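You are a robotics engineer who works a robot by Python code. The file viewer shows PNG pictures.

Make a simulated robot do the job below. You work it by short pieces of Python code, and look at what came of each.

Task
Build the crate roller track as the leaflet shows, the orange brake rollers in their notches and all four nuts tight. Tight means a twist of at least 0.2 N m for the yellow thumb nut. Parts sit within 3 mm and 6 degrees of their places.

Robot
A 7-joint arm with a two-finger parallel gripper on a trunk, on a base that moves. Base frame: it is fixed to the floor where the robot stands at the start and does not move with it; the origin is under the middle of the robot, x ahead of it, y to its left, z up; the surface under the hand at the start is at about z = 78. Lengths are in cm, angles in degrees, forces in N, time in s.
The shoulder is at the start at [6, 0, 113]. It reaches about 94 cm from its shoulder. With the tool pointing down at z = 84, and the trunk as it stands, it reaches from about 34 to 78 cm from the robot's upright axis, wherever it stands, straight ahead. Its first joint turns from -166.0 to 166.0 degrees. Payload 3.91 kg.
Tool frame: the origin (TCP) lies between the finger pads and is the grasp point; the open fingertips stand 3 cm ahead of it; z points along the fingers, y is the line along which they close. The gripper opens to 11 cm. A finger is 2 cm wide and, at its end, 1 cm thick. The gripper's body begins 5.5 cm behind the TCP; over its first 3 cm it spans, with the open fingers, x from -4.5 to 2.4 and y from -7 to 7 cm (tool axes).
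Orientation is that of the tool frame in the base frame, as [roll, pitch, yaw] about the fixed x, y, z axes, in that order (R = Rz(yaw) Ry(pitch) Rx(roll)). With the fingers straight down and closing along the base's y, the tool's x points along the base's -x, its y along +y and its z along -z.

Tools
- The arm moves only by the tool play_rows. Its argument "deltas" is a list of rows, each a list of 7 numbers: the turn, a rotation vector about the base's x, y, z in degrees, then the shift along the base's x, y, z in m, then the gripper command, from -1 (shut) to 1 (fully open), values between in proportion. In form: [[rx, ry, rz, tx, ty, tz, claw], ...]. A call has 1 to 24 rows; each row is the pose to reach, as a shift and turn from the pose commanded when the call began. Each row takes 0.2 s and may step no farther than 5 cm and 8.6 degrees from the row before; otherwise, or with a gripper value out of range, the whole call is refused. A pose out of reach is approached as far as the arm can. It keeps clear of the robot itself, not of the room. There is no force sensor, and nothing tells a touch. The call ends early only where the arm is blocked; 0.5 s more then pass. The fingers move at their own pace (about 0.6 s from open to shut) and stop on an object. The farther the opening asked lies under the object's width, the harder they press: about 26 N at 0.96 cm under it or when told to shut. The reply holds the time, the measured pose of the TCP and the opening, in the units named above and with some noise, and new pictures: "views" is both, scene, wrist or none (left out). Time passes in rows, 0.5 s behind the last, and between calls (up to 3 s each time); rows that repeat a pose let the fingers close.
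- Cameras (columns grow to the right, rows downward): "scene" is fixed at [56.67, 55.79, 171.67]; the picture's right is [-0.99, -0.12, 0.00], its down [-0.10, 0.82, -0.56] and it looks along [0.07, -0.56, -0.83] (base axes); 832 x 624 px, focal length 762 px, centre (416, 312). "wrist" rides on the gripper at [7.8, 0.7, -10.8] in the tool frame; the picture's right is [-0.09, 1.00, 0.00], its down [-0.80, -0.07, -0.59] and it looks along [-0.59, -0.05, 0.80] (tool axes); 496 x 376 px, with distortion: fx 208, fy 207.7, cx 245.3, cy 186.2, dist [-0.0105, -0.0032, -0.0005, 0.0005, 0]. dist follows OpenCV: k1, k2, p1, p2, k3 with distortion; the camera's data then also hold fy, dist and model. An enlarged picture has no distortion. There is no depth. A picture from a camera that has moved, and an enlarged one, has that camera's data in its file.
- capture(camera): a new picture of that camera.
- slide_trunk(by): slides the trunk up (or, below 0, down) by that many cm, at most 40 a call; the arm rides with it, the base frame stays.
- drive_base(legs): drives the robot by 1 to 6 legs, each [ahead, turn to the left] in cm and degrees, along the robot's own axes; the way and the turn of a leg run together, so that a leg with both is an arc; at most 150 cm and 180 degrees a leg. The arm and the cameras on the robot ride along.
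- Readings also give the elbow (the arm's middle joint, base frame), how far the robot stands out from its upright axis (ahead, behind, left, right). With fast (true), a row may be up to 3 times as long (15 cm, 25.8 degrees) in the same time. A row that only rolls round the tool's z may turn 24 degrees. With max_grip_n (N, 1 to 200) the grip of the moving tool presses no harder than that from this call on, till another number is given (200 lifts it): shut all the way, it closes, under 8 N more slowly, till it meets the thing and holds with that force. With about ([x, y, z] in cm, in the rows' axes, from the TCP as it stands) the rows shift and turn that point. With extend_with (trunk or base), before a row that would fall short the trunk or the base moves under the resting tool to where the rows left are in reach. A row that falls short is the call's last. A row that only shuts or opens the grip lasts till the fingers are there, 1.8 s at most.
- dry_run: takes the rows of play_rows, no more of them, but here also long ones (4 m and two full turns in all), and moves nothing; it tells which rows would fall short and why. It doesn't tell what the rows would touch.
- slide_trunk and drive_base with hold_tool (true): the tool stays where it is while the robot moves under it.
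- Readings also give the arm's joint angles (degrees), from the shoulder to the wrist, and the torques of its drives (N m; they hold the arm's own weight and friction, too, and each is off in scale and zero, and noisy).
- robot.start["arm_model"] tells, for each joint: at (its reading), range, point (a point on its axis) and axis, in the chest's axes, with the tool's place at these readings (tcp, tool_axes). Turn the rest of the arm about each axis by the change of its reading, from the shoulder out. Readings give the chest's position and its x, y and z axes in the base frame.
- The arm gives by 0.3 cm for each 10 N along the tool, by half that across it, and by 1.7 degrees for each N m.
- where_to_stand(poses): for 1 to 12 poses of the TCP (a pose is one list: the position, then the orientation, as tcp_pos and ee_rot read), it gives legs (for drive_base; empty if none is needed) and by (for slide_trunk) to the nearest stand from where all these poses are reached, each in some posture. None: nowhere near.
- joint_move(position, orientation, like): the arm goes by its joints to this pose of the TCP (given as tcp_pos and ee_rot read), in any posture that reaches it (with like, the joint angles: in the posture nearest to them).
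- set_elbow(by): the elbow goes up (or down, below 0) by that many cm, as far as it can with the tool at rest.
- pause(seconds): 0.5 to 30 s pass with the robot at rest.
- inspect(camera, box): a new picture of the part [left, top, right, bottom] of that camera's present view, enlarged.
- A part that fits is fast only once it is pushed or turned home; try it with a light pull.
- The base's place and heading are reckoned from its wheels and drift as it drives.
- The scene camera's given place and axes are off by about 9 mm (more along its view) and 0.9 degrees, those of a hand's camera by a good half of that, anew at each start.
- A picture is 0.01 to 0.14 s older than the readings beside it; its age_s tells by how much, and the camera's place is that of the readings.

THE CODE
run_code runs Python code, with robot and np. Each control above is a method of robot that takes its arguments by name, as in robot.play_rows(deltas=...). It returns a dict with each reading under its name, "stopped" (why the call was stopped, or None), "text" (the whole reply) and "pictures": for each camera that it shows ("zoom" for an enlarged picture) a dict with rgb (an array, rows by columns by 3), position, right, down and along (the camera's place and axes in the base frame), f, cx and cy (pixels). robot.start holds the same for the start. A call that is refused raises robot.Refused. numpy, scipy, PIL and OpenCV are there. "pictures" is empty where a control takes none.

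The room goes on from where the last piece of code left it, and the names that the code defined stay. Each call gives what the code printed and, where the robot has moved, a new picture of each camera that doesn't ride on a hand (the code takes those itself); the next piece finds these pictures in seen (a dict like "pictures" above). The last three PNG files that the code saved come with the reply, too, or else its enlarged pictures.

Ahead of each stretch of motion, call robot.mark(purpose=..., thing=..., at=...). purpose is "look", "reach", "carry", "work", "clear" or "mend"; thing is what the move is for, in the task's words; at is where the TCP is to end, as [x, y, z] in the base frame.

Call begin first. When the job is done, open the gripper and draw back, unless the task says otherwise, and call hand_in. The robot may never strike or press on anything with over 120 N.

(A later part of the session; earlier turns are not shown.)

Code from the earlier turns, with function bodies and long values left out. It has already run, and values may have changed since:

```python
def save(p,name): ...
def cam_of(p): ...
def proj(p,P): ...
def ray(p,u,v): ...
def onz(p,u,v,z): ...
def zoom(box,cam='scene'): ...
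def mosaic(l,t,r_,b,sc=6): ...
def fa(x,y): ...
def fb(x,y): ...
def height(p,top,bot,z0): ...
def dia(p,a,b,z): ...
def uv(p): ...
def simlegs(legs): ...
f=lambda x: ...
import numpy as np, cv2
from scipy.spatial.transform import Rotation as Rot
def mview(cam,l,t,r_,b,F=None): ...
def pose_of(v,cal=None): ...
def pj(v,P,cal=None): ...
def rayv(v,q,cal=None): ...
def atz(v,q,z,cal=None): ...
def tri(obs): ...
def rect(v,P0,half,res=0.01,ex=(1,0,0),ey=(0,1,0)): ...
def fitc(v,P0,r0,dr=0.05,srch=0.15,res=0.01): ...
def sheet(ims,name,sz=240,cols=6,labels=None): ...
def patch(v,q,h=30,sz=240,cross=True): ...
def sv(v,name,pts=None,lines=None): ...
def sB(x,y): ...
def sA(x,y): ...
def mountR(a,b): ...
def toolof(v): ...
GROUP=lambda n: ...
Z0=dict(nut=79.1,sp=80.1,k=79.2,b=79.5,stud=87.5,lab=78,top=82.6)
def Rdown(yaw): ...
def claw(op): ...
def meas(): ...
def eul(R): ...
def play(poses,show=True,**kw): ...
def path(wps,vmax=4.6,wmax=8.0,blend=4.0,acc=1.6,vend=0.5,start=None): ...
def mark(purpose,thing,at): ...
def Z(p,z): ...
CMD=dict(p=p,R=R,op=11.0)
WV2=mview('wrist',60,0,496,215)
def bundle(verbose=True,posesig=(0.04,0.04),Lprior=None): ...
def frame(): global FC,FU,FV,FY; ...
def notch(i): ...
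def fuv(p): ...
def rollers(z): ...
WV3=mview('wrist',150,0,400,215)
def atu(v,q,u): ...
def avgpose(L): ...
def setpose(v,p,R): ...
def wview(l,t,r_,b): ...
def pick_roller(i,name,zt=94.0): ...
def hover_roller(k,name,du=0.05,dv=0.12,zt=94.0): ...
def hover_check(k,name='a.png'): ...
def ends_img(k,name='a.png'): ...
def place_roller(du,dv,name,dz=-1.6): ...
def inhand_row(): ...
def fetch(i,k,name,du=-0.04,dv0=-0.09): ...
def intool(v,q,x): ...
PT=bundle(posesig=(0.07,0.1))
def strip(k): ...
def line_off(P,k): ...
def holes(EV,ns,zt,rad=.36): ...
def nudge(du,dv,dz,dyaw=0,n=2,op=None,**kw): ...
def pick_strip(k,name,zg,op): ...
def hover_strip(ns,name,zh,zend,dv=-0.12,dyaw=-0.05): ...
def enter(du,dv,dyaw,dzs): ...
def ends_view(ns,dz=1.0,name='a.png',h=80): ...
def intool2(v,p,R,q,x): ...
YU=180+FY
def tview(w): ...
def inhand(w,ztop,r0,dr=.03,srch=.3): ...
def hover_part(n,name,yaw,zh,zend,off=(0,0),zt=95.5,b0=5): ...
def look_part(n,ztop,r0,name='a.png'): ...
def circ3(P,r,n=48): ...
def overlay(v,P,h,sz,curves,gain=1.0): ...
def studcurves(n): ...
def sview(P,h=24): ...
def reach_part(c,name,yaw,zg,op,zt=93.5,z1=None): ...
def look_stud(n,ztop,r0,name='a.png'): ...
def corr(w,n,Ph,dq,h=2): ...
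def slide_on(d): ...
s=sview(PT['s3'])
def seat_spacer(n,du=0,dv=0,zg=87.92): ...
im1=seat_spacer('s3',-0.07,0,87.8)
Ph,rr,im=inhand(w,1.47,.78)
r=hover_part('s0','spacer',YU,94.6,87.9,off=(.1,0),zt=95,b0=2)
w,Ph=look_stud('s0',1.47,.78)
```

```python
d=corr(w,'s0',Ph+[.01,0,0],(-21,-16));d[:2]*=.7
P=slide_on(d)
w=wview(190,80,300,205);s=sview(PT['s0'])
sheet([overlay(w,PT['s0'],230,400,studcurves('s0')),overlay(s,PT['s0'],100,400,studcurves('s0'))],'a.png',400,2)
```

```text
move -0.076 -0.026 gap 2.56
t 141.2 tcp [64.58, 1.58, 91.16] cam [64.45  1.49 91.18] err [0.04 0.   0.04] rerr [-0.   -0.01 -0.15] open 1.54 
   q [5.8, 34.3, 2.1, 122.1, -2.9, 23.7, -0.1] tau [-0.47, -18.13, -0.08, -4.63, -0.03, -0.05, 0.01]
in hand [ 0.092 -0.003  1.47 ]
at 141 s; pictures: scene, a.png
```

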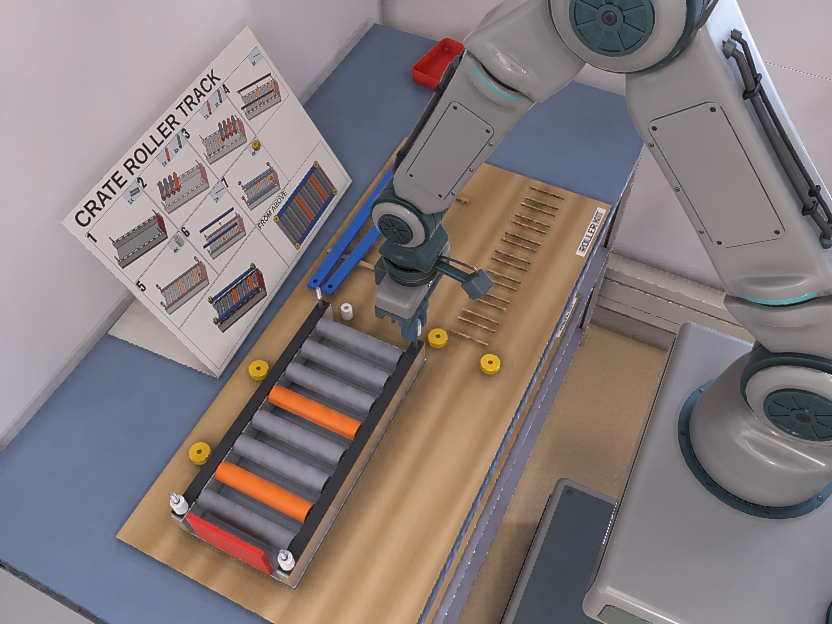

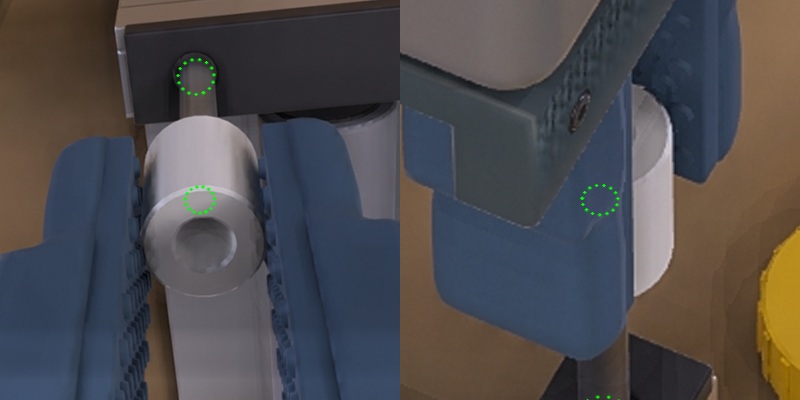

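```python
im1=seat_spacer('s0')
YA=FY+90+15
r=play(reach_part(PT['spA'],'spacer',YA,82.5,2.7,z1=92.0))
w=wview(190,100,300,205);Ph,rr,im=inhand(w,1.52,.78);print(Ph,rr)
sheet([im1,patch(w,pj(tview(w),[0,0,2])[0],200,400,False)],'a.png',400,2)
```

```text
t 143.0 tcp [64.45, 1.54, 87.89] cam [64.51  1.36 87.98] err [ 0.1  -0.13  0.06] rerr [-0.04 -0.   -0.11] open 2.65 
   q [5.5, 38.8, 1.7, 121.7, -3.2, 19.5, 0.0] tau [-0.51, -18.56, 0.16, -4.02, -0.04, 0.1, 0.03]
t 146.8 tcp [75.56, -5.81, 82.48] cam [75.49 -6.04 82.55] err [ 0.07 -0.1   0.05] rerr [-0.01  0.12 -0.16] open 2.65 
   q [-1.8, 57.1, -12.3, 92.3, 19.1, 32.9, 55.1] tau [0.29, -24.32, -1.46, -5.28, 0.02, -0.04, -0.06]
[ 0.0438 -0.0985  1.52  ] 0.7913747390399153
at 147 s; pictures: scene, a.png
```

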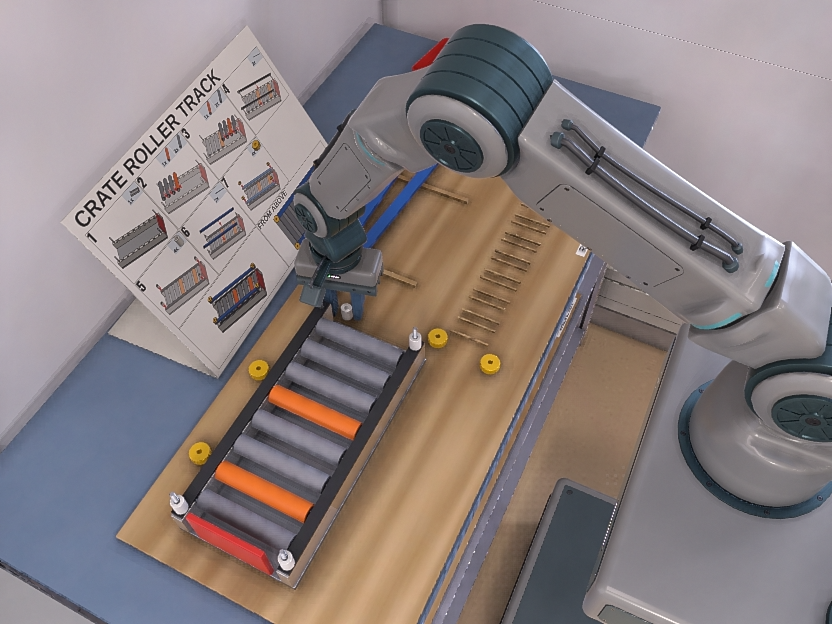

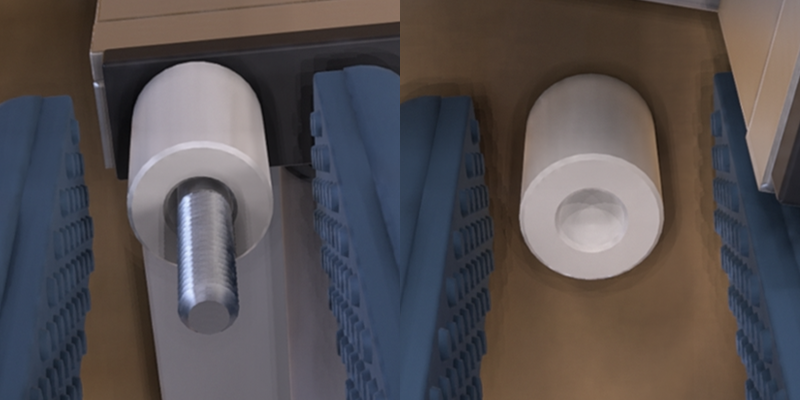

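```python
r=play([(CMD['p']-0.07*CMD['R'][:,1],CMD['R'],0)]);assert 1.45<r['opening']<1.7
r=hover_part('s1','spacer',YA-8,94.65,87.95,off=(.05,0),zt=95,b0=1.5)
w,Ph=look_stud('s1',1.52,.78)
```

```text
t 147.9 tcp [75.65, -5.83, 82.62] cam [75.46 -6.06 82.58] err [ 0.12 -0.12  0.08] rerr [-0.11  0.12 -0.18] open 1.54 
   q [-1.8, 57.0, -12.3, 92.4, 19.1, 32.9, 55.1] tau [-0.43, -23.79, -1.71, -5.15, -0.05, 0.11, 0.02]
t 149.6 tcp [78.4, -3.34, 94.71] cam [78.34 -3.5  94.69] err [ 0.06 -0.06  0.04] rerr [-0.17  0.18  0.2 ] open 1.54 
   q [-9.2, 46.0, -18.3, 90.5, 17.9, 46.5, 67.7] tau [0.08, -23.3, -2.05, -6.29, 0.01, -0.06, -0.05]
in hand [ 0.053 -0.007  1.52 ] 0.748
at 150 s; pictures: scene, a.png
```

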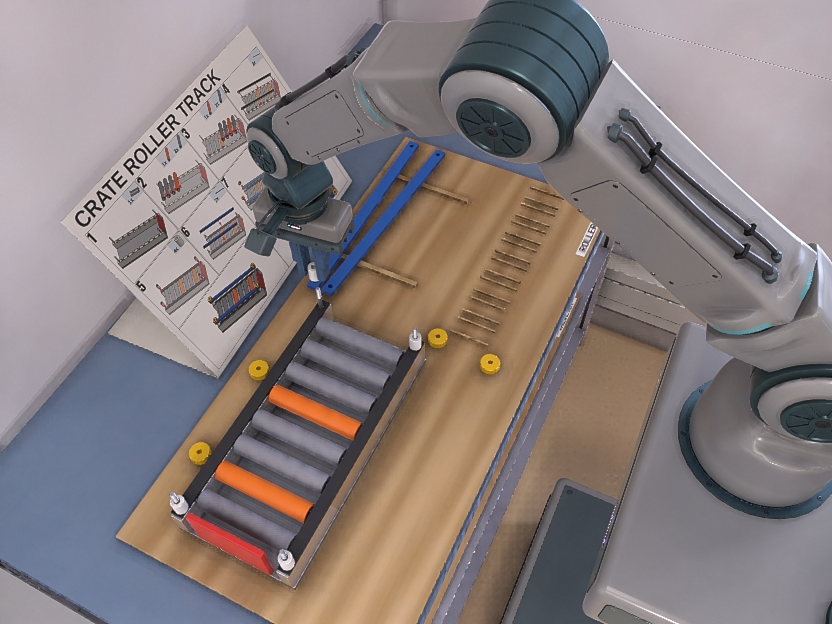

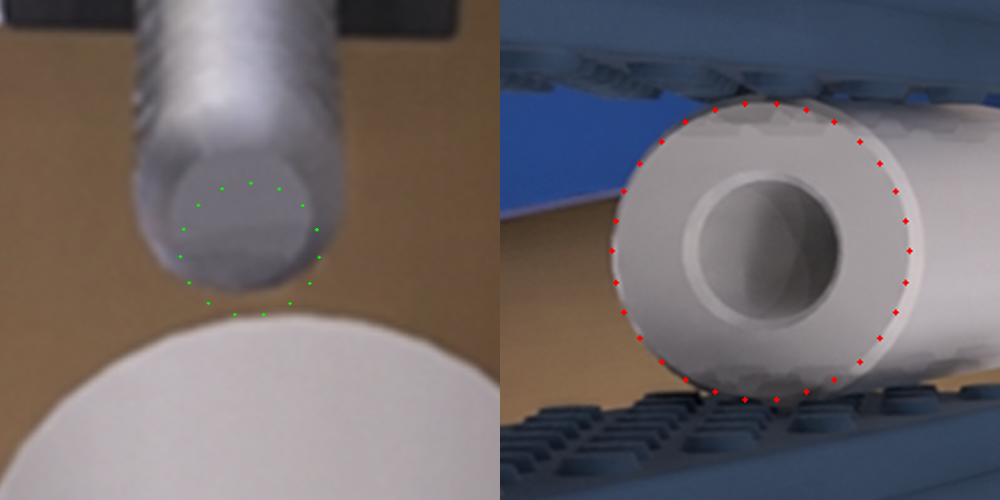

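```python
d=corr(w,'s1',Ph+[.01,0,0],(-9,-35));d[:2]*=.75
P=slide_on(d)
w=wview(190,80,300,205);s=sview(PT['s1'])
sheet([overlay(w,PT['s1'],230,400,studcurves('s1')),overlay(s,PT['s1'],100,400,studcurves('s1'))],'a.png',400,2)
```

```text
move 0.058 -0.085 gap 2.57
t 151.4 tcp [78.43, -3.27, 91.27] cam [78.27 -3.42 91.22] err [ 0.04 -0.05  0.04] rerr [-0.2   0.12  0.08] open 1.54 
   q [-8.5, 49.4, -17.2, 90.7, 19.0, 42.8, 66.9] tau [0.09, -23.59, -1.91, -5.79, 0.01, -0.07, -0.04]
in hand [ 0.123 -0.006  1.47 ]
at 151 s; pictures: scene, a.png
```

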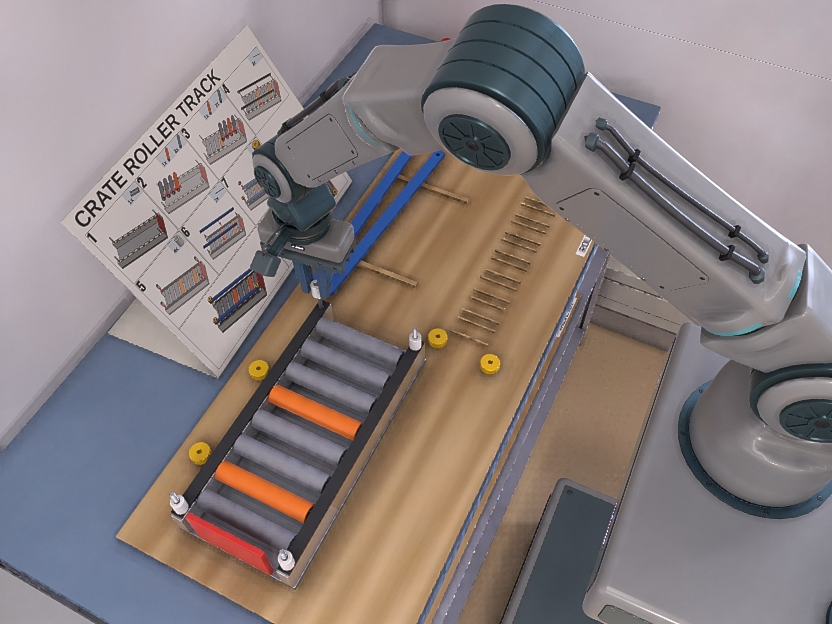

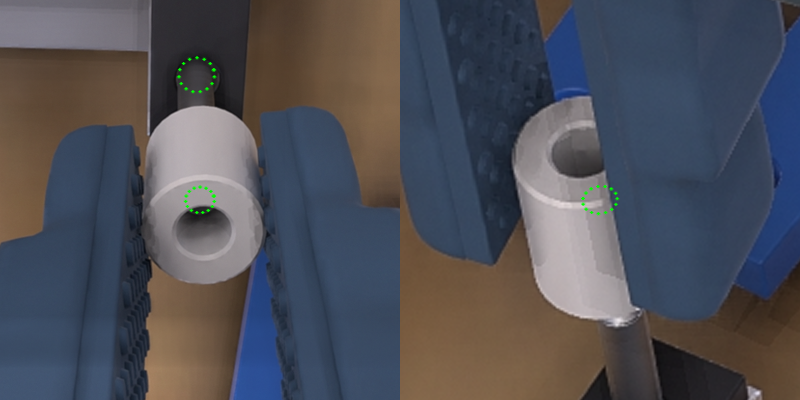

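```python
im1=seat_spacer('s1',zg=87.95)
def pick_strip(k,name,zg,op,**kw):
    c,ang=strip(k);Rg=Rdown(ang);g=Z(c,zg)
    mark('reach',name,g)
    return play(path([(Z(CMD['p'],94),CMD['R'],CMD['op']),(Z(c,94),Rg,op),(Z(c,85.5),Rg,op),(g,Rg,op)],blend=[1.5,5,0],vend=.3)+[(g,Rg,op),(g,Rg,0)],**kw)
def hover_strip(ns,name,zh,zend,dv=-0.08,dyaw=0.0,du=0):
    Rf=Rdown(FY+90+dyaw);m=(PT[ns[0]]+PT[ns[1]])/2+dv*FV+du*FU
    mark('carry',name,Z(m,zend))
    return play(path([(Z(CMD['p'],94),CMD['R'],0),(Z(m,94),Rf,0),(Z(m,zh),Rf,0)],blend=[3,2],vmax=4,vend=.3))
r=pick_strip('b1','blue rail',82.3,2.7,max_grip_n=200)
sh=sview(PT['b1h']);q,P,rr,im=fitc(sh,PT['b1h'],.36,dr=.02,srch=.3);print('hole moved',P-PT['b1h'],rr)
sheet([im1,im],'b.png',400,2)
assert 1.6<r['opening']<2.1
r=hover_strip(('s0','s2'),'blue rail',91.85,89.1)
EV=ends_view(('s0','s2'),dz=1.2)
zt=Z0['b']+91.85-82.3
HQ=holes(EV,('s0','s2'),zt)
```

```text
t 153.3 tcp [78.39, -3.24, 87.96] cam [78.26 -3.42 87.97] err [ 0.03 -0.05  0.02] rerr [-0.13  0.17  0.14] open 2.75 
   q [-7.8, 52.8, -16.1, 90.2, 19.9, 39.9, 66.2] tau [-0.08, -24.12, -1.97, -5.54, -0.03, -0.05, -0.01]
t 156.6 tcp [72.08, -24.86, 82.17] cam [ 71.94 -24.95  82.15] err [-0.11  0.04 -0.15] rerr [-0.06  0.17  0.11] open 1.72 
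   q [14.1, 66.6, -17.6, 71.1, 22.7, 45.7, 57.6] tau [0.09, -26.51, -2.38, -6.34, 0.0, 0.11, 0.0]
hole moved [ 0.0232 -0.0137  0.    ] 0.366125617776195
t 160.5 tcp [69.89, 17.11, 91.86] cam [69.59 17.06 91.84] err [-0.14  0.1  -0.01] rerr [ 0.11  0.05 -0.21] open 1.72 
   q [-32.7, 36.6, -18.3, 118.0, 23.0, 28.8, 88.8] tau [0.1, -18.64, -1.48, -4.89, 0.05, 0.09, -0.02]
s0 r 0.369 [(-0.15, [-0.038, -0.025]), (0, [0.053, -0.071]), (0.15, [0.144, -0.118])]
s2 r 0.37 [(-0.15, [0.012, 0.127]), (0, [0.044, 0.081]), (0.15, [0.075, 0.034])]
at 160 s; pictures: scene, b.png, a.png
```

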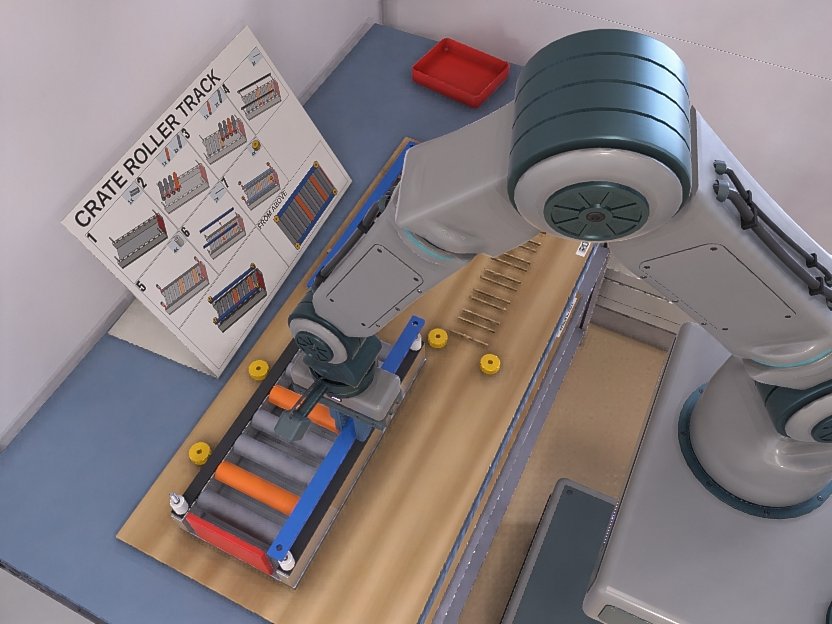

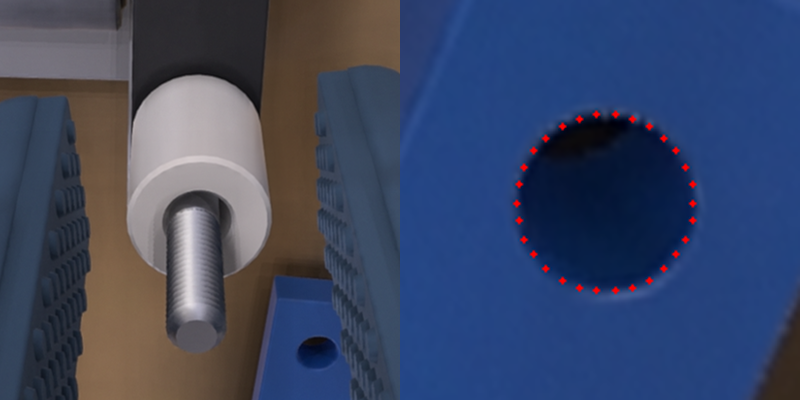

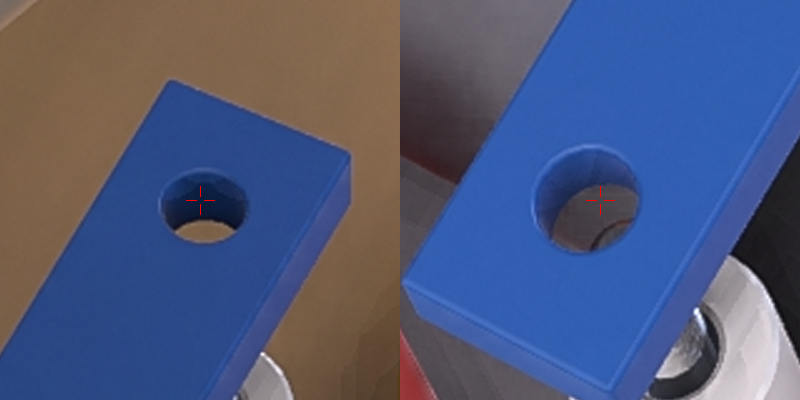

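```python
r=enter(-0.04,0.0,0.18,(-.1,-.3,-.5,-.75,-1.05,-1.4))
EV=ends_view(('s0','s2'),dz=-.2)
```

```text
t 162.0 tcp [69.82, 17.0, 90.61] cam [69.56 16.75 90.44] err [-0.17 -0.17 -0.01] rerr [-0.03  0.14 -0.31] open 1.72 
   q [-31.8, 38.2, -17.2, 118.0, 23.8, 27.0, 87.8] tau [0.26, -19.16, -1.5, -4.82, 0.02, -0.06, -0.06]
at 162 s; pictures: scene, a.png
```

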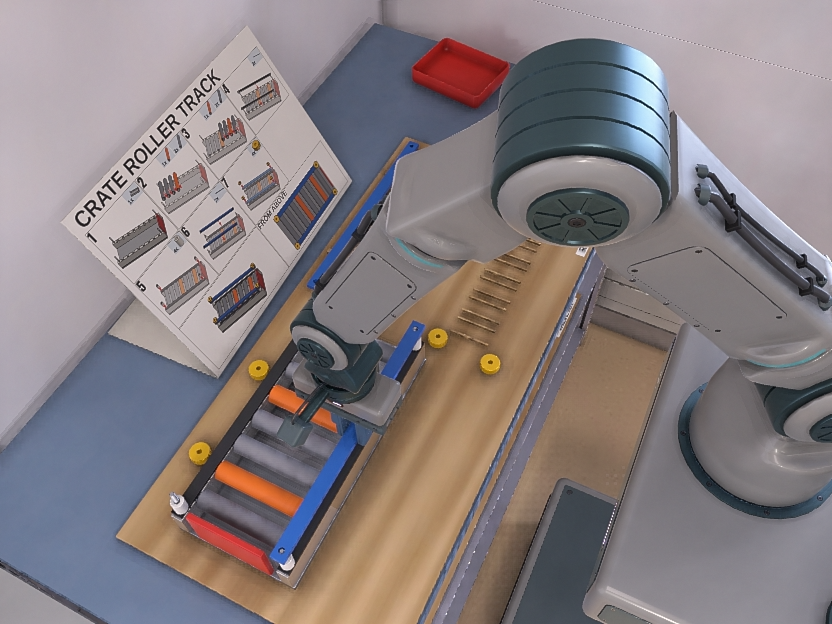

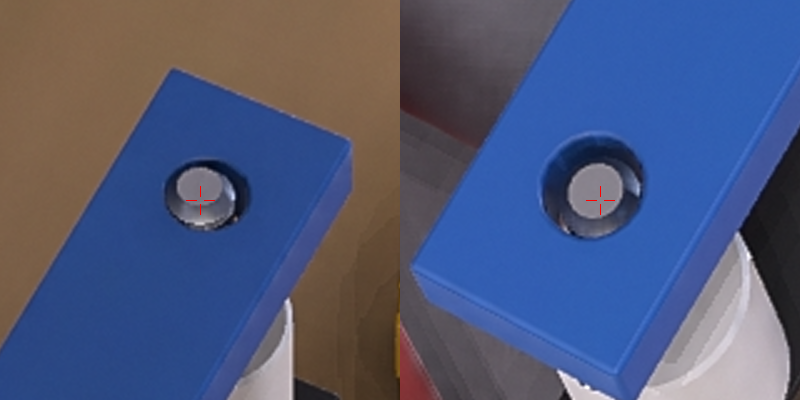

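```python
g=Z(CMD['p'],89.0)
r=play(path([(g,CMD['R'],0)],vmax=.6,acc=.4,vend=.3)+[(g,CMD['R'],0)],show=False)
mark('clear','blue rail',Z(g,93))
r=play([(g,CMD['R'],2.7)])
EV=ends_view(('s0','s2'),dz=-1.65,name='b.png')
r=pick_strip('b2','blue rail',82.3,2.7)
assert 1.6<r['opening']<2.1
r=hover_strip(('s1','s3'),'blue rail',91.85,89.0,dyaw=0.1,du=-0.03)
EV=ends_view(('s1','s3'),dz=1.2)
zt=Z0['b']+91.85-82.3
```

```text
t 163.6 tcp [69.74, 17.0, 89.06] cam [69.7  16.85 89.1 ] err [-0.02 -0.07  0.1 ] rerr [-0.11  0.01 -0.22] open 2.71 
   q [-30.9, 40.1, -16.1, 117.7, 24.7, 25.4, 87.1] tau [0.43, -19.76, -1.39, -4.14, 0.05, -0.08, -0.04]
t 167.6 tcp [75.66, -25.92, 82.37] cam [ 75.73 -26.21  82.26] err [ 0.1  -0.07 -0.04] rerr [-0.03 -0.05 -0.  ] open 1.72 
   q [14.3, 71.6, -17.7, 59.2, 21.4, 52.0, 57.3] tau [0.22, -27.68, -2.51, -6.85, -0.03, 0.09, 0.03]
t 171.2 tcp [83.83, 11.97, 91.8] cam [83.67 11.76 91.76] err [ 0.   -0.22 -0.09] rerr [ 0.01  0.02 -0.  ] open 1.72 
   q [-25.4, 51.0, -19.3, 86.5, 20.9, 46.1, 89.1] tau [0.18, -25.04, -2.17, -6.11, 0.05, -0.1, -0.06]
at 171 s; pictures: scene, b.png, a.png
```

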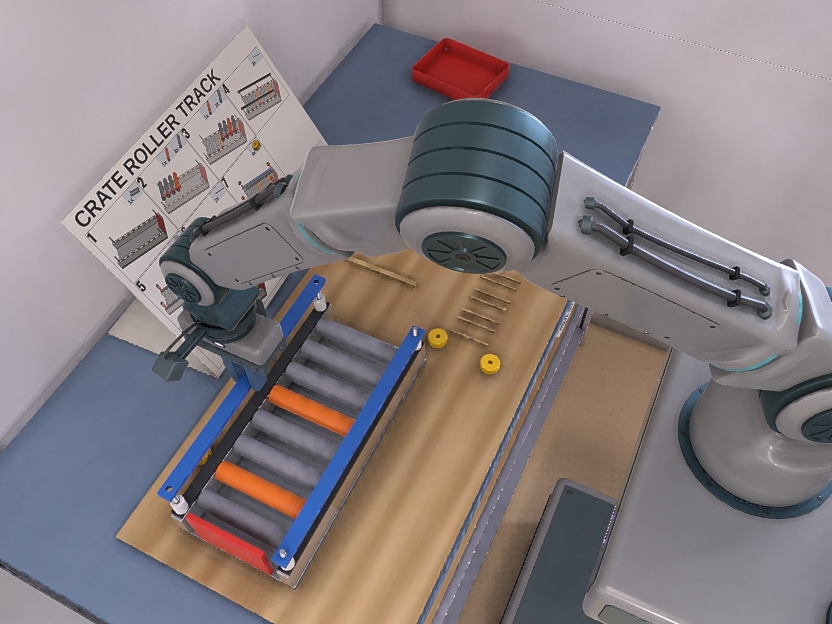

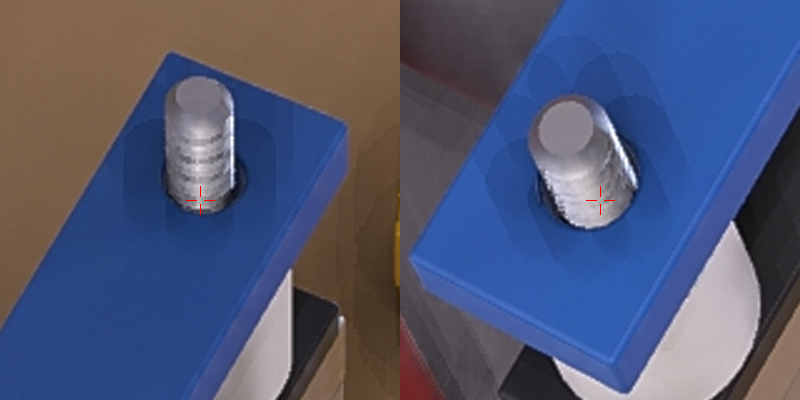

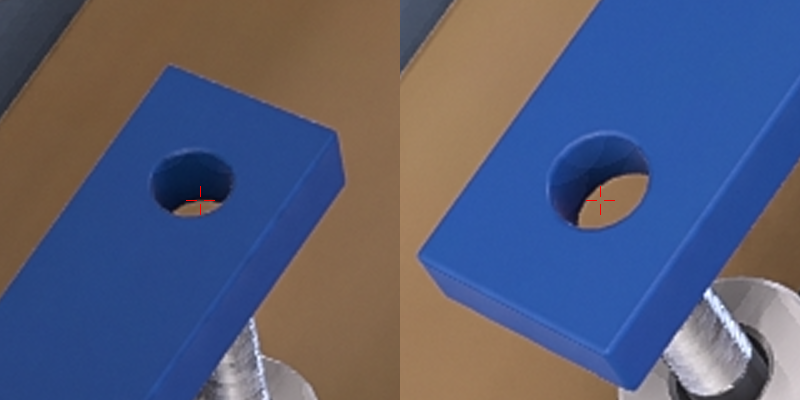

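```python
HQ=holes(EV,('s1','s3'),zt)
s=mview('scene',395,315,455,375);sv(s,'a.png')
```

```text
s1 r 0.364 [(-0.15, [-0.216, 0.23]), (0, [-0.125, 0.156]), (0.15, [-0.034, 0.082])]
s3 r 0.368 [(-0.15, [-0.145, 0.165]), (0, [-0.114, 0.091]), (0.15, [-0.083, 0.017])]
at 171 s; pictures: a.png
```

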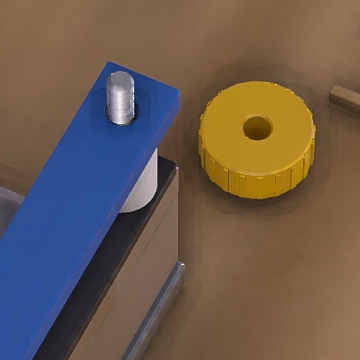

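```python
r=enter(0.11,-0.11,-0.06,(-.1,-.22))
EV=ends_view(('s1','s3'),dz=1.0);zt-=.22
HQ=holes(EV,('s1','s3'),zt)
```

```text
t 171.8 tcp [83.68, 12.28, 91.65] cam [83.65 11.99 91.7 ] err [ 0.05 -0.13  0.07] rerr [-0.1   0.18  0.23] open 1.72 
   q [-25.7, 51.1, -19.2, 86.8, 20.9, 45.7, 89.2] tau [-0.04, -25.19, -2.18, -6.12, 0.03, -0.07, -0.07]
s1 r 0.365 [(-0.15, [-0.002, 0.042]), (0, [0.089, -0.031]), (0.15, [0.179, -0.105])]
s3 r 0.367 [(-0.15, [0.068, -0.036]), (0, [0.099, -0.11]), (0.15, [0.13, -0.183])]
at 172 s; pictures: scene, a.png
```

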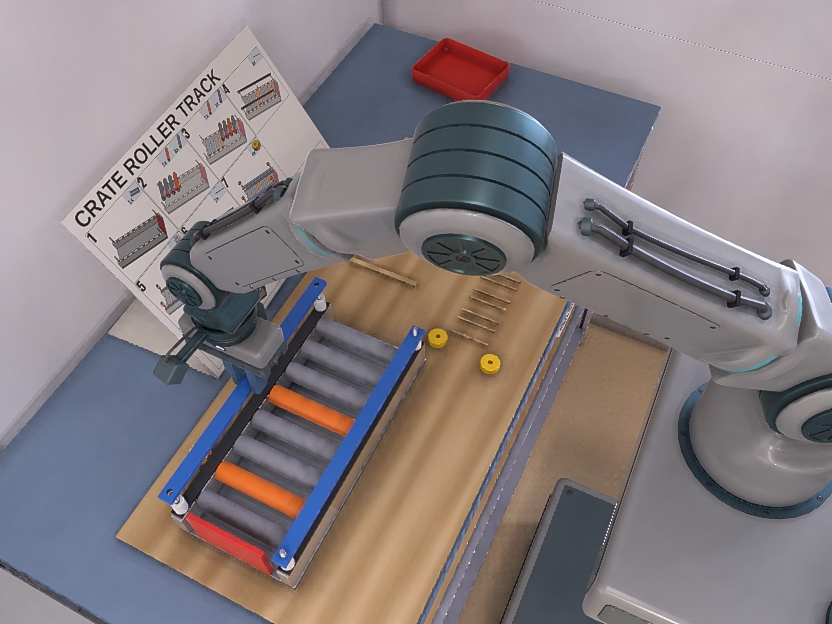

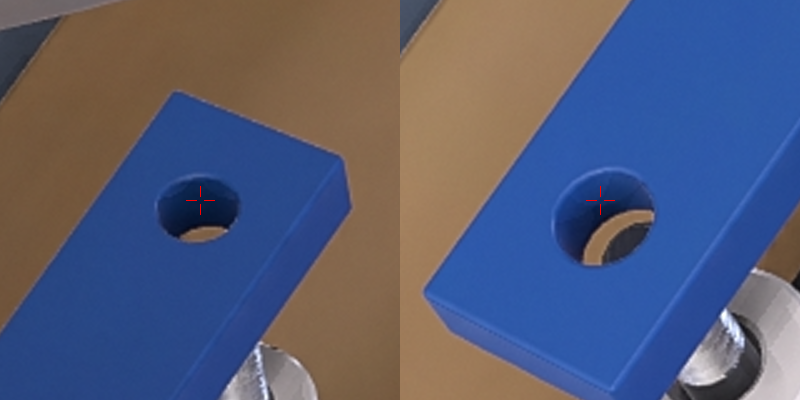

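```python
r=enter(-0.07,0.05,-0.08,(-.03,-.15,-.32,-.55,-.85,-1.2))
EV=ends_view(('s1','s3'),dz=-.2)
```

```text
t 173.3 tcp [83.73, 12.18, 90.55] cam [83.64 11.98 90.45] err [ 0.02 -0.06  0.02] rerr [-0.02  0.06  0.16] open 1.72 
   q [-25.3, 52.3, -18.8, 86.5, 21.3, 44.7, 89.0] tau [0.03, -25.14, -2.31, -6.24, 0.04, -0.04, -0.03]
at 173 s; pictures: scene, a.png
```

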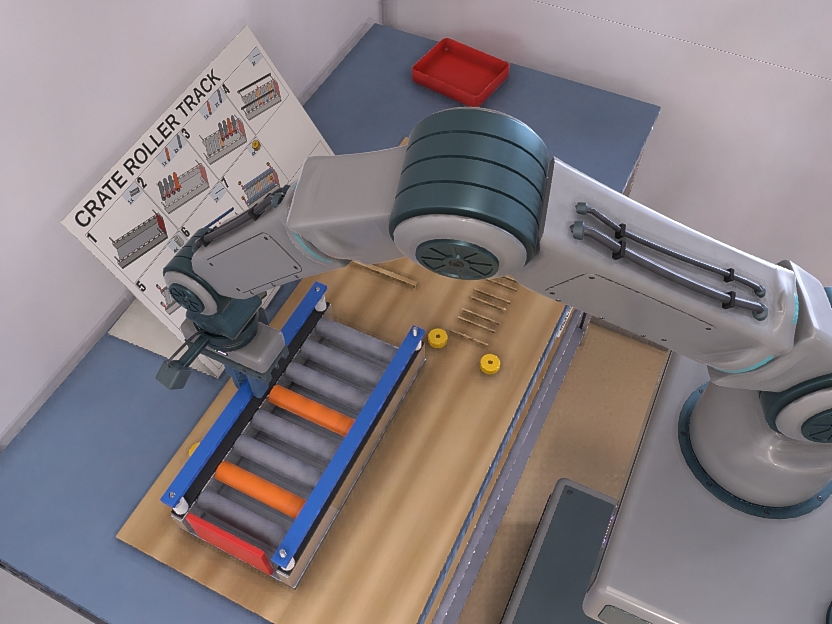

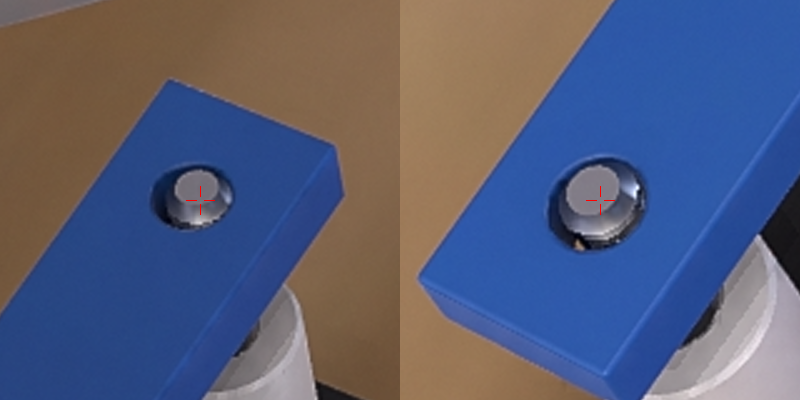

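```python
g=Z(CMD['p'],89.25)
r=play(path([(g,CMD['R'],0)],vmax=.6,acc=.4,vend=.3)+[(g,CMD['R'],0)],show=False)
mark('clear','blue rail',Z(g,92))
r=play([(g,CMD['R'],3.9)])
ims=[]
for n in ('s0','s1','s2','s3'):
    s=sview(PT[n]-[0,0,2],28)
    cur=[circ3(Z(PT[n],87.2),.37,14),circ3(Z(PT[n],84.2),.8,24),circ3(PT[n],.195,10)]
    ims.append(overlay(s,PT[n]-[0,0,2.4],110,500,cur))
for n in ('nutB','nutA'):
    s=sview(PT[n]);ims.append(overlay(s,PT[n]-[0,0,.5],80,500,[circ3(PT[n],1.4,40),circ3(PT[n]-[0,0,1.2],1.4,40)]))
sheet(ims,'a.png',500,3)
sheet([overlay(WV3,PT['nutB'],230,700,[circ3(PT['nutB'],1.4,60),circ3(PT['nutB']-[0,0,1.2],1.4,60)]),patch(WV2,pj(WV2,PT['nutB'])[0],40,700,False)],'b.png',700,2)
```

```text
t 175.0 tcp [83.69, 12.18, 89.3] cam [83.61 11.92 89.17] err [-0.01 -0.11 -0.08] rerr [-0.15  0.07  0.23] open 3.89 
   q [-25.2, 53.5, -18.5, 86.4, 21.6, 43.6, 88.8] tau [-0.2, -24.27, -2.39, -6.02, -0.04, 0.01, -0.02]
at 175 s; pictures: scene, a.png, b.png
```

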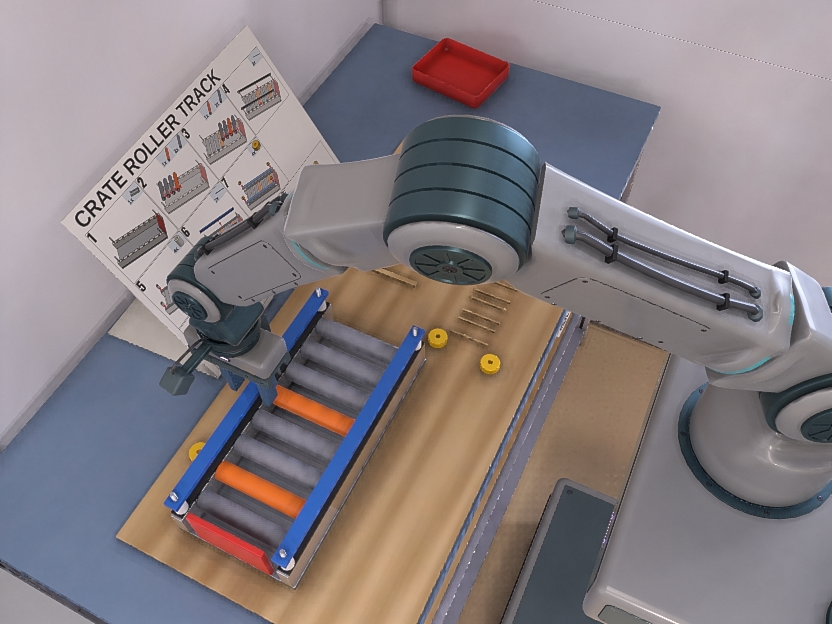

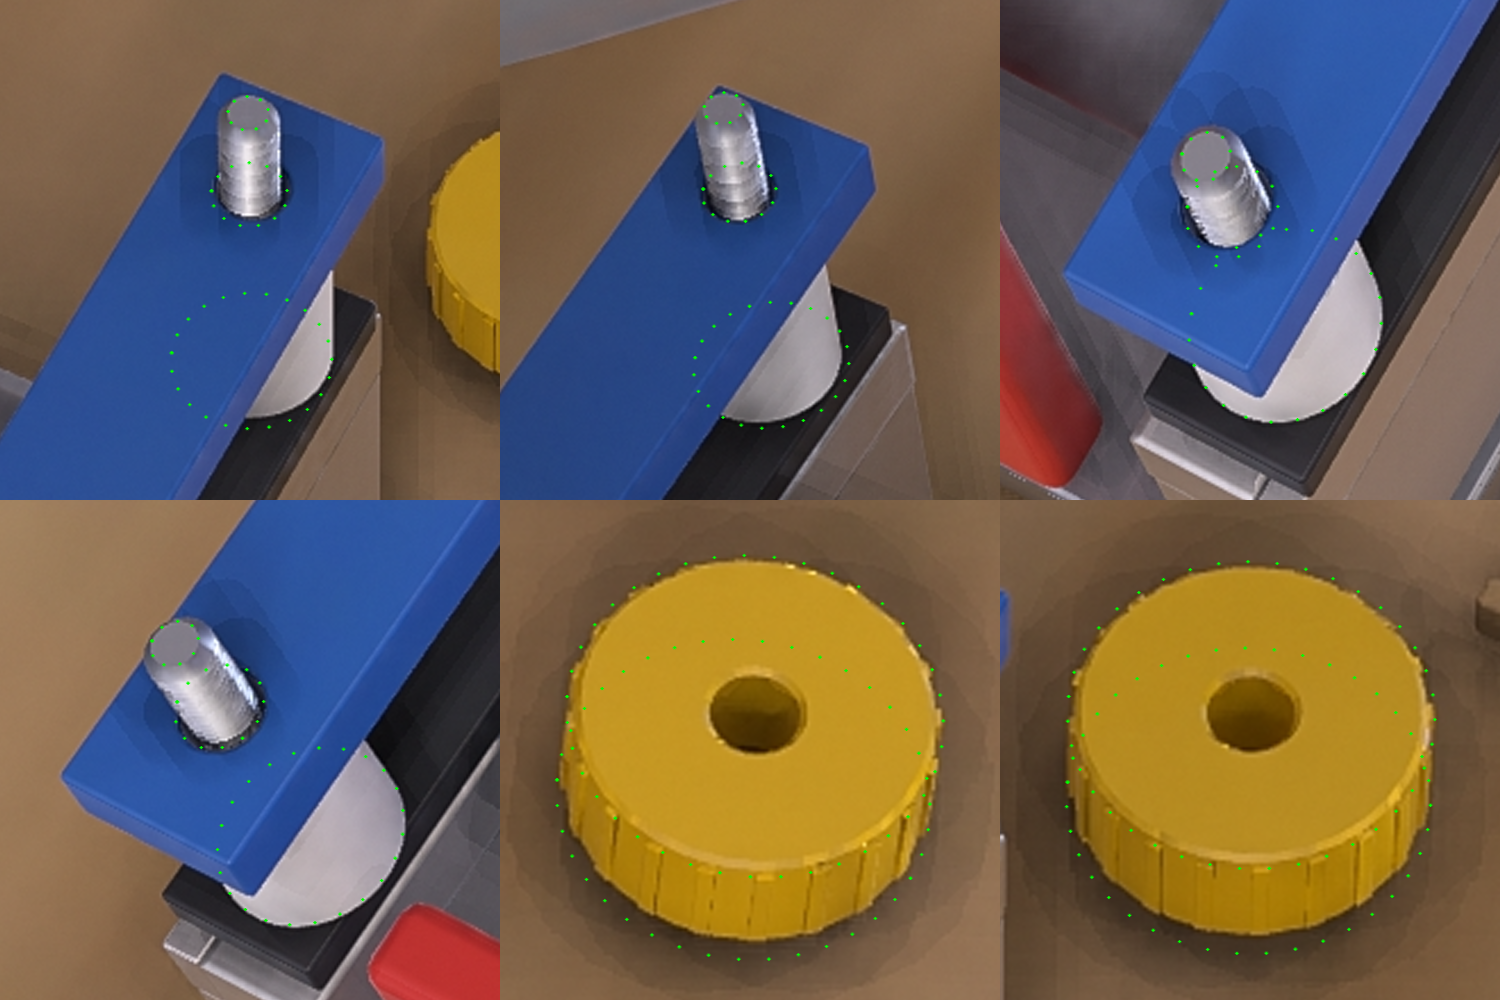

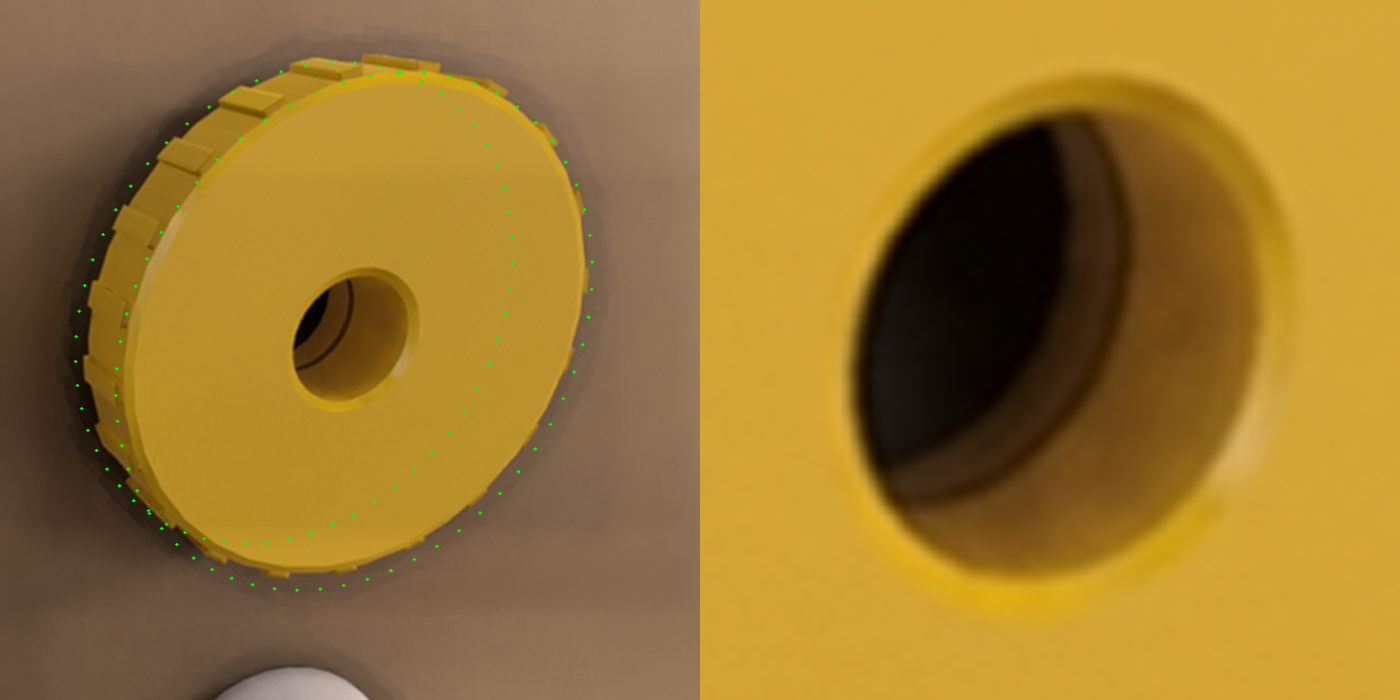

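```python
def reach_nut(c,yaw,zt=93.0,op=3.9,wmax=8.0,z1=91.5):
    g=Z(c,82.5);Rg=Rdown(yaw);mark('reach','yellow thumb nut',g)
    return path([(Z(CMD['p'],zt),CMD['R'],CMD['op']),(Z(c,zt),Rg,op),(Z(c,z1),Rg,op),(g,Rg,op)],blend=[1.5,1.5,0],vend=.3,wmax=wmax)
def nutlook(ztop,srch=.3):
    w=wview(180,95,310,205);P,rr,im=inhand(w,ztop,.35,srch=srch)
    print('nut in tool',P.round(3),round(rr,3));return w,P,im
r=play(reach_nut(PT['nutD'],YU))
w,Ph,im=nutlook(2.14)
sheet([patch(w,pj(tview(w),[0,0,2])[0],260,500,False),im],'a.png',500,2)
```

```text
t 179.1 tcp [90.71, 18.55, 82.48] cam [90.63 18.17 82.48] err [ 0.09 -0.31 -0.02] rerr [-0.19  0.09 -0.03] open 3.89 
   q [-19.0, 67.9, 0.5, 64.4, -0.8, 47.9, 20.9] tau [-0.52, -27.61, 0.05, -6.71, -0.03, -0.07, 0.0]
nut in tool [-0.062 -0.117  2.14 ] 0.314
at 179 s; pictures: scene, a.png
```

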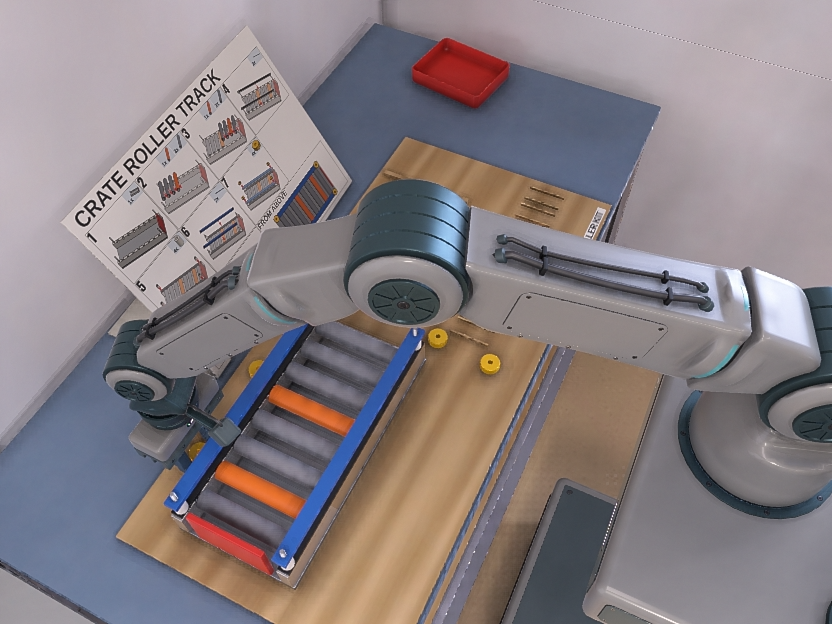

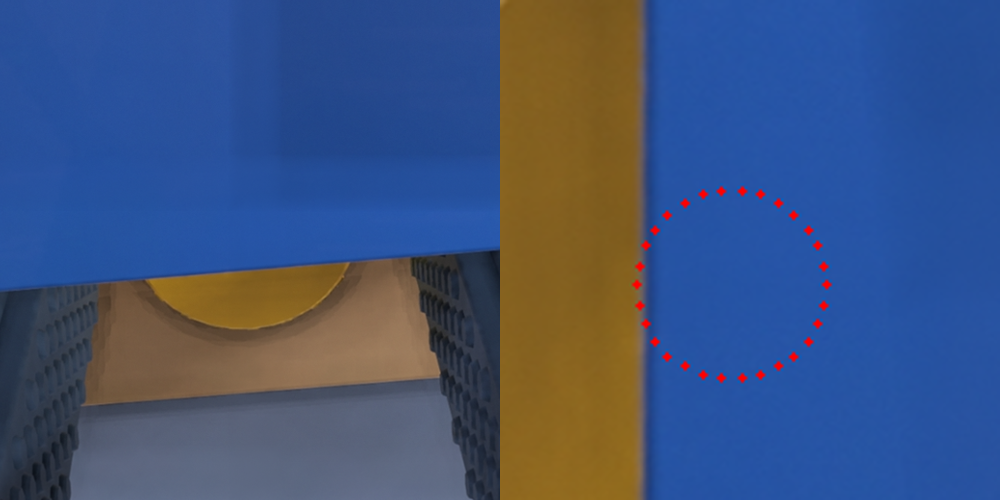

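```python
def nutrect(w,ztop,sz=600,h=1.8):
    im=rect(tview(w),np.array([0,0,ztop]),h,2*h/sz,ex=(0,1,0),ey=(1,0,0)).copy()
    for r0 in (.36,1.35):
        for t in np.linspace(0,2*np.pi,int(r0*30)+10,endpoint=False):
            cv2.circle(im,(int(round(sz/2-.5+r0*np.cos(t)*sz/2/h)),int(round(sz/2-.5+r0*np.sin(t)*sz/2/h))),1,(0,255,0),-1)
    return im
s=sview(PT['nutD']);p,R=toolof(w)
sheet([nutrect(w,2.14),overlay(s,PT['nutD'],110,600,[circ3(p+R@[0,0,2.14],1.35,40)])],'a.png',600,2)
```

```text
at 179 s; pictures: a.png
```

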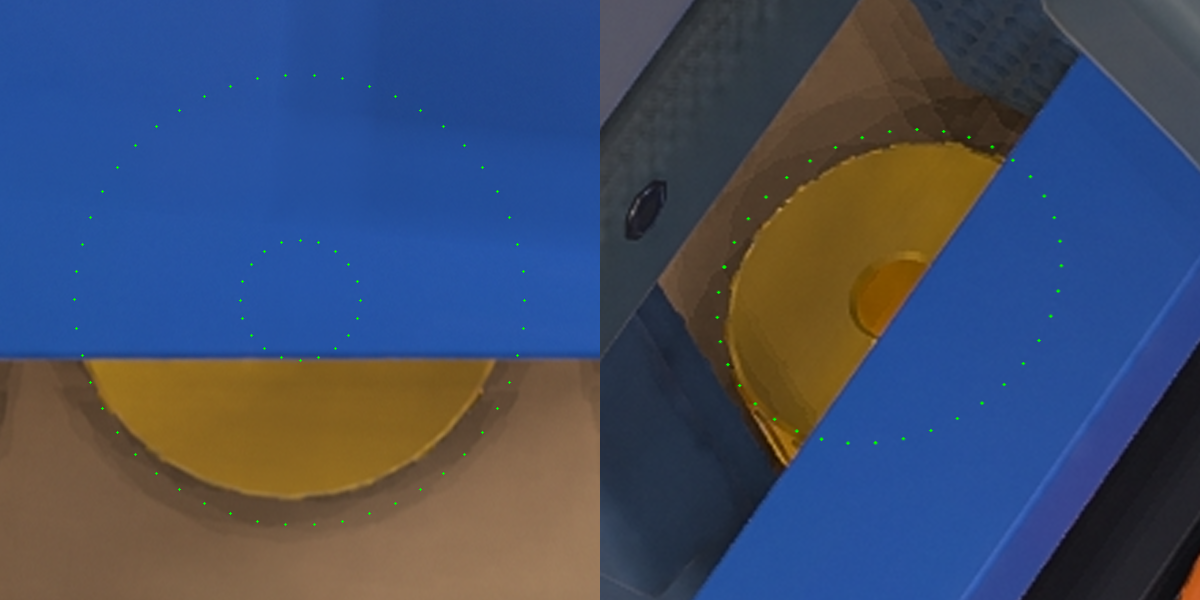

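```python
def rows_of(pp): return [[*map(float,np.degrees(Rot.from_matrix(R@CMD['R'].T).as_rotvec())),*map(float,(p-CMD['p'])/100),claw(op)] for p,R,op in pp]
R=CMD['R'];p0=CMD['p']+R@[.1,-.04,0]
r=play([(p0,R,3.9),(p0,R,0)],max_grip_n=7);assert 2.55<r['opening']<2.9
def carry_nut(n,yaw0,yaw1,zh=95.5,off=(0,0),wmax=14):
    Rf=Rdown(yaw1);c=PT[n]-Rf@[off[0],off[1],0];a=CMD['p']
    mark('carry','yellow thumb nut',Z(c,91.8))
    return path([(Z(a,93),CMD['R'],0),(Z((a+c)/2,96),Rdown((yaw0+yaw1)/2),0),(Z(c,96.3),Rf,0),(Z(c,zh),Rf,0)],blend=[1,2,.4],vend=.3,wmax=wmax)
pp=carry_nut('s3',YU,340,off=(.05,0));print(len(pp))
print(robot.dry_run(deltas=rows_of(pp[:24]))['text'])
```

```text
t 180.3 tcp [90.67, 18.64, 82.52] cam [90.61 18.36 82.54] err [ 0.18 -0.11  0.04] rerr [-0.28  0.1   0.04] open 2.69 
   q [-19.0, 67.7, 0.5, 64.8, -0.8, 47.6, 20.9] tau [-0.23, -27.49, 0.1, -6.18, -0.05, -0.05, 0.03]
19
every row is in reach
at 180 s; pictures: scene
```

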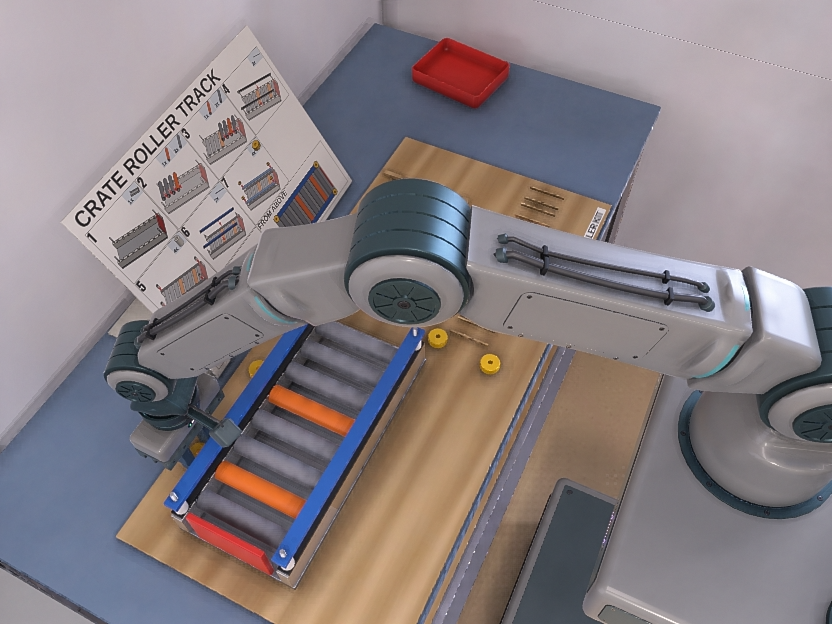

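```python
r=play(pp,fast=True)
w,Ph,im=nutlook(2.14)
sheet([overlay(w,PT['s3'],50,500,studcurves('s3')),nutrect(w,2.14,500)],'a.png',500,2)
```

```text
t 184.6 tcp [89.32, 27.46, 95.56] cam [89.08 27.44 95.49] err [-0.08  0.07 -0.01] rerr [-0.01 -0.04 -0.15] open 2.63 
   q [-7.6, 60.0, 38.0, 69.2, -36.9, 62.6, -130.3] tau [0.38, -25.72, 4.43, -6.14, -0.12, -0.09, 0.0]
nut in tool [0.046 0.003 2.14 ] 0.332
at 185 s; pictures: scene, a.png
```

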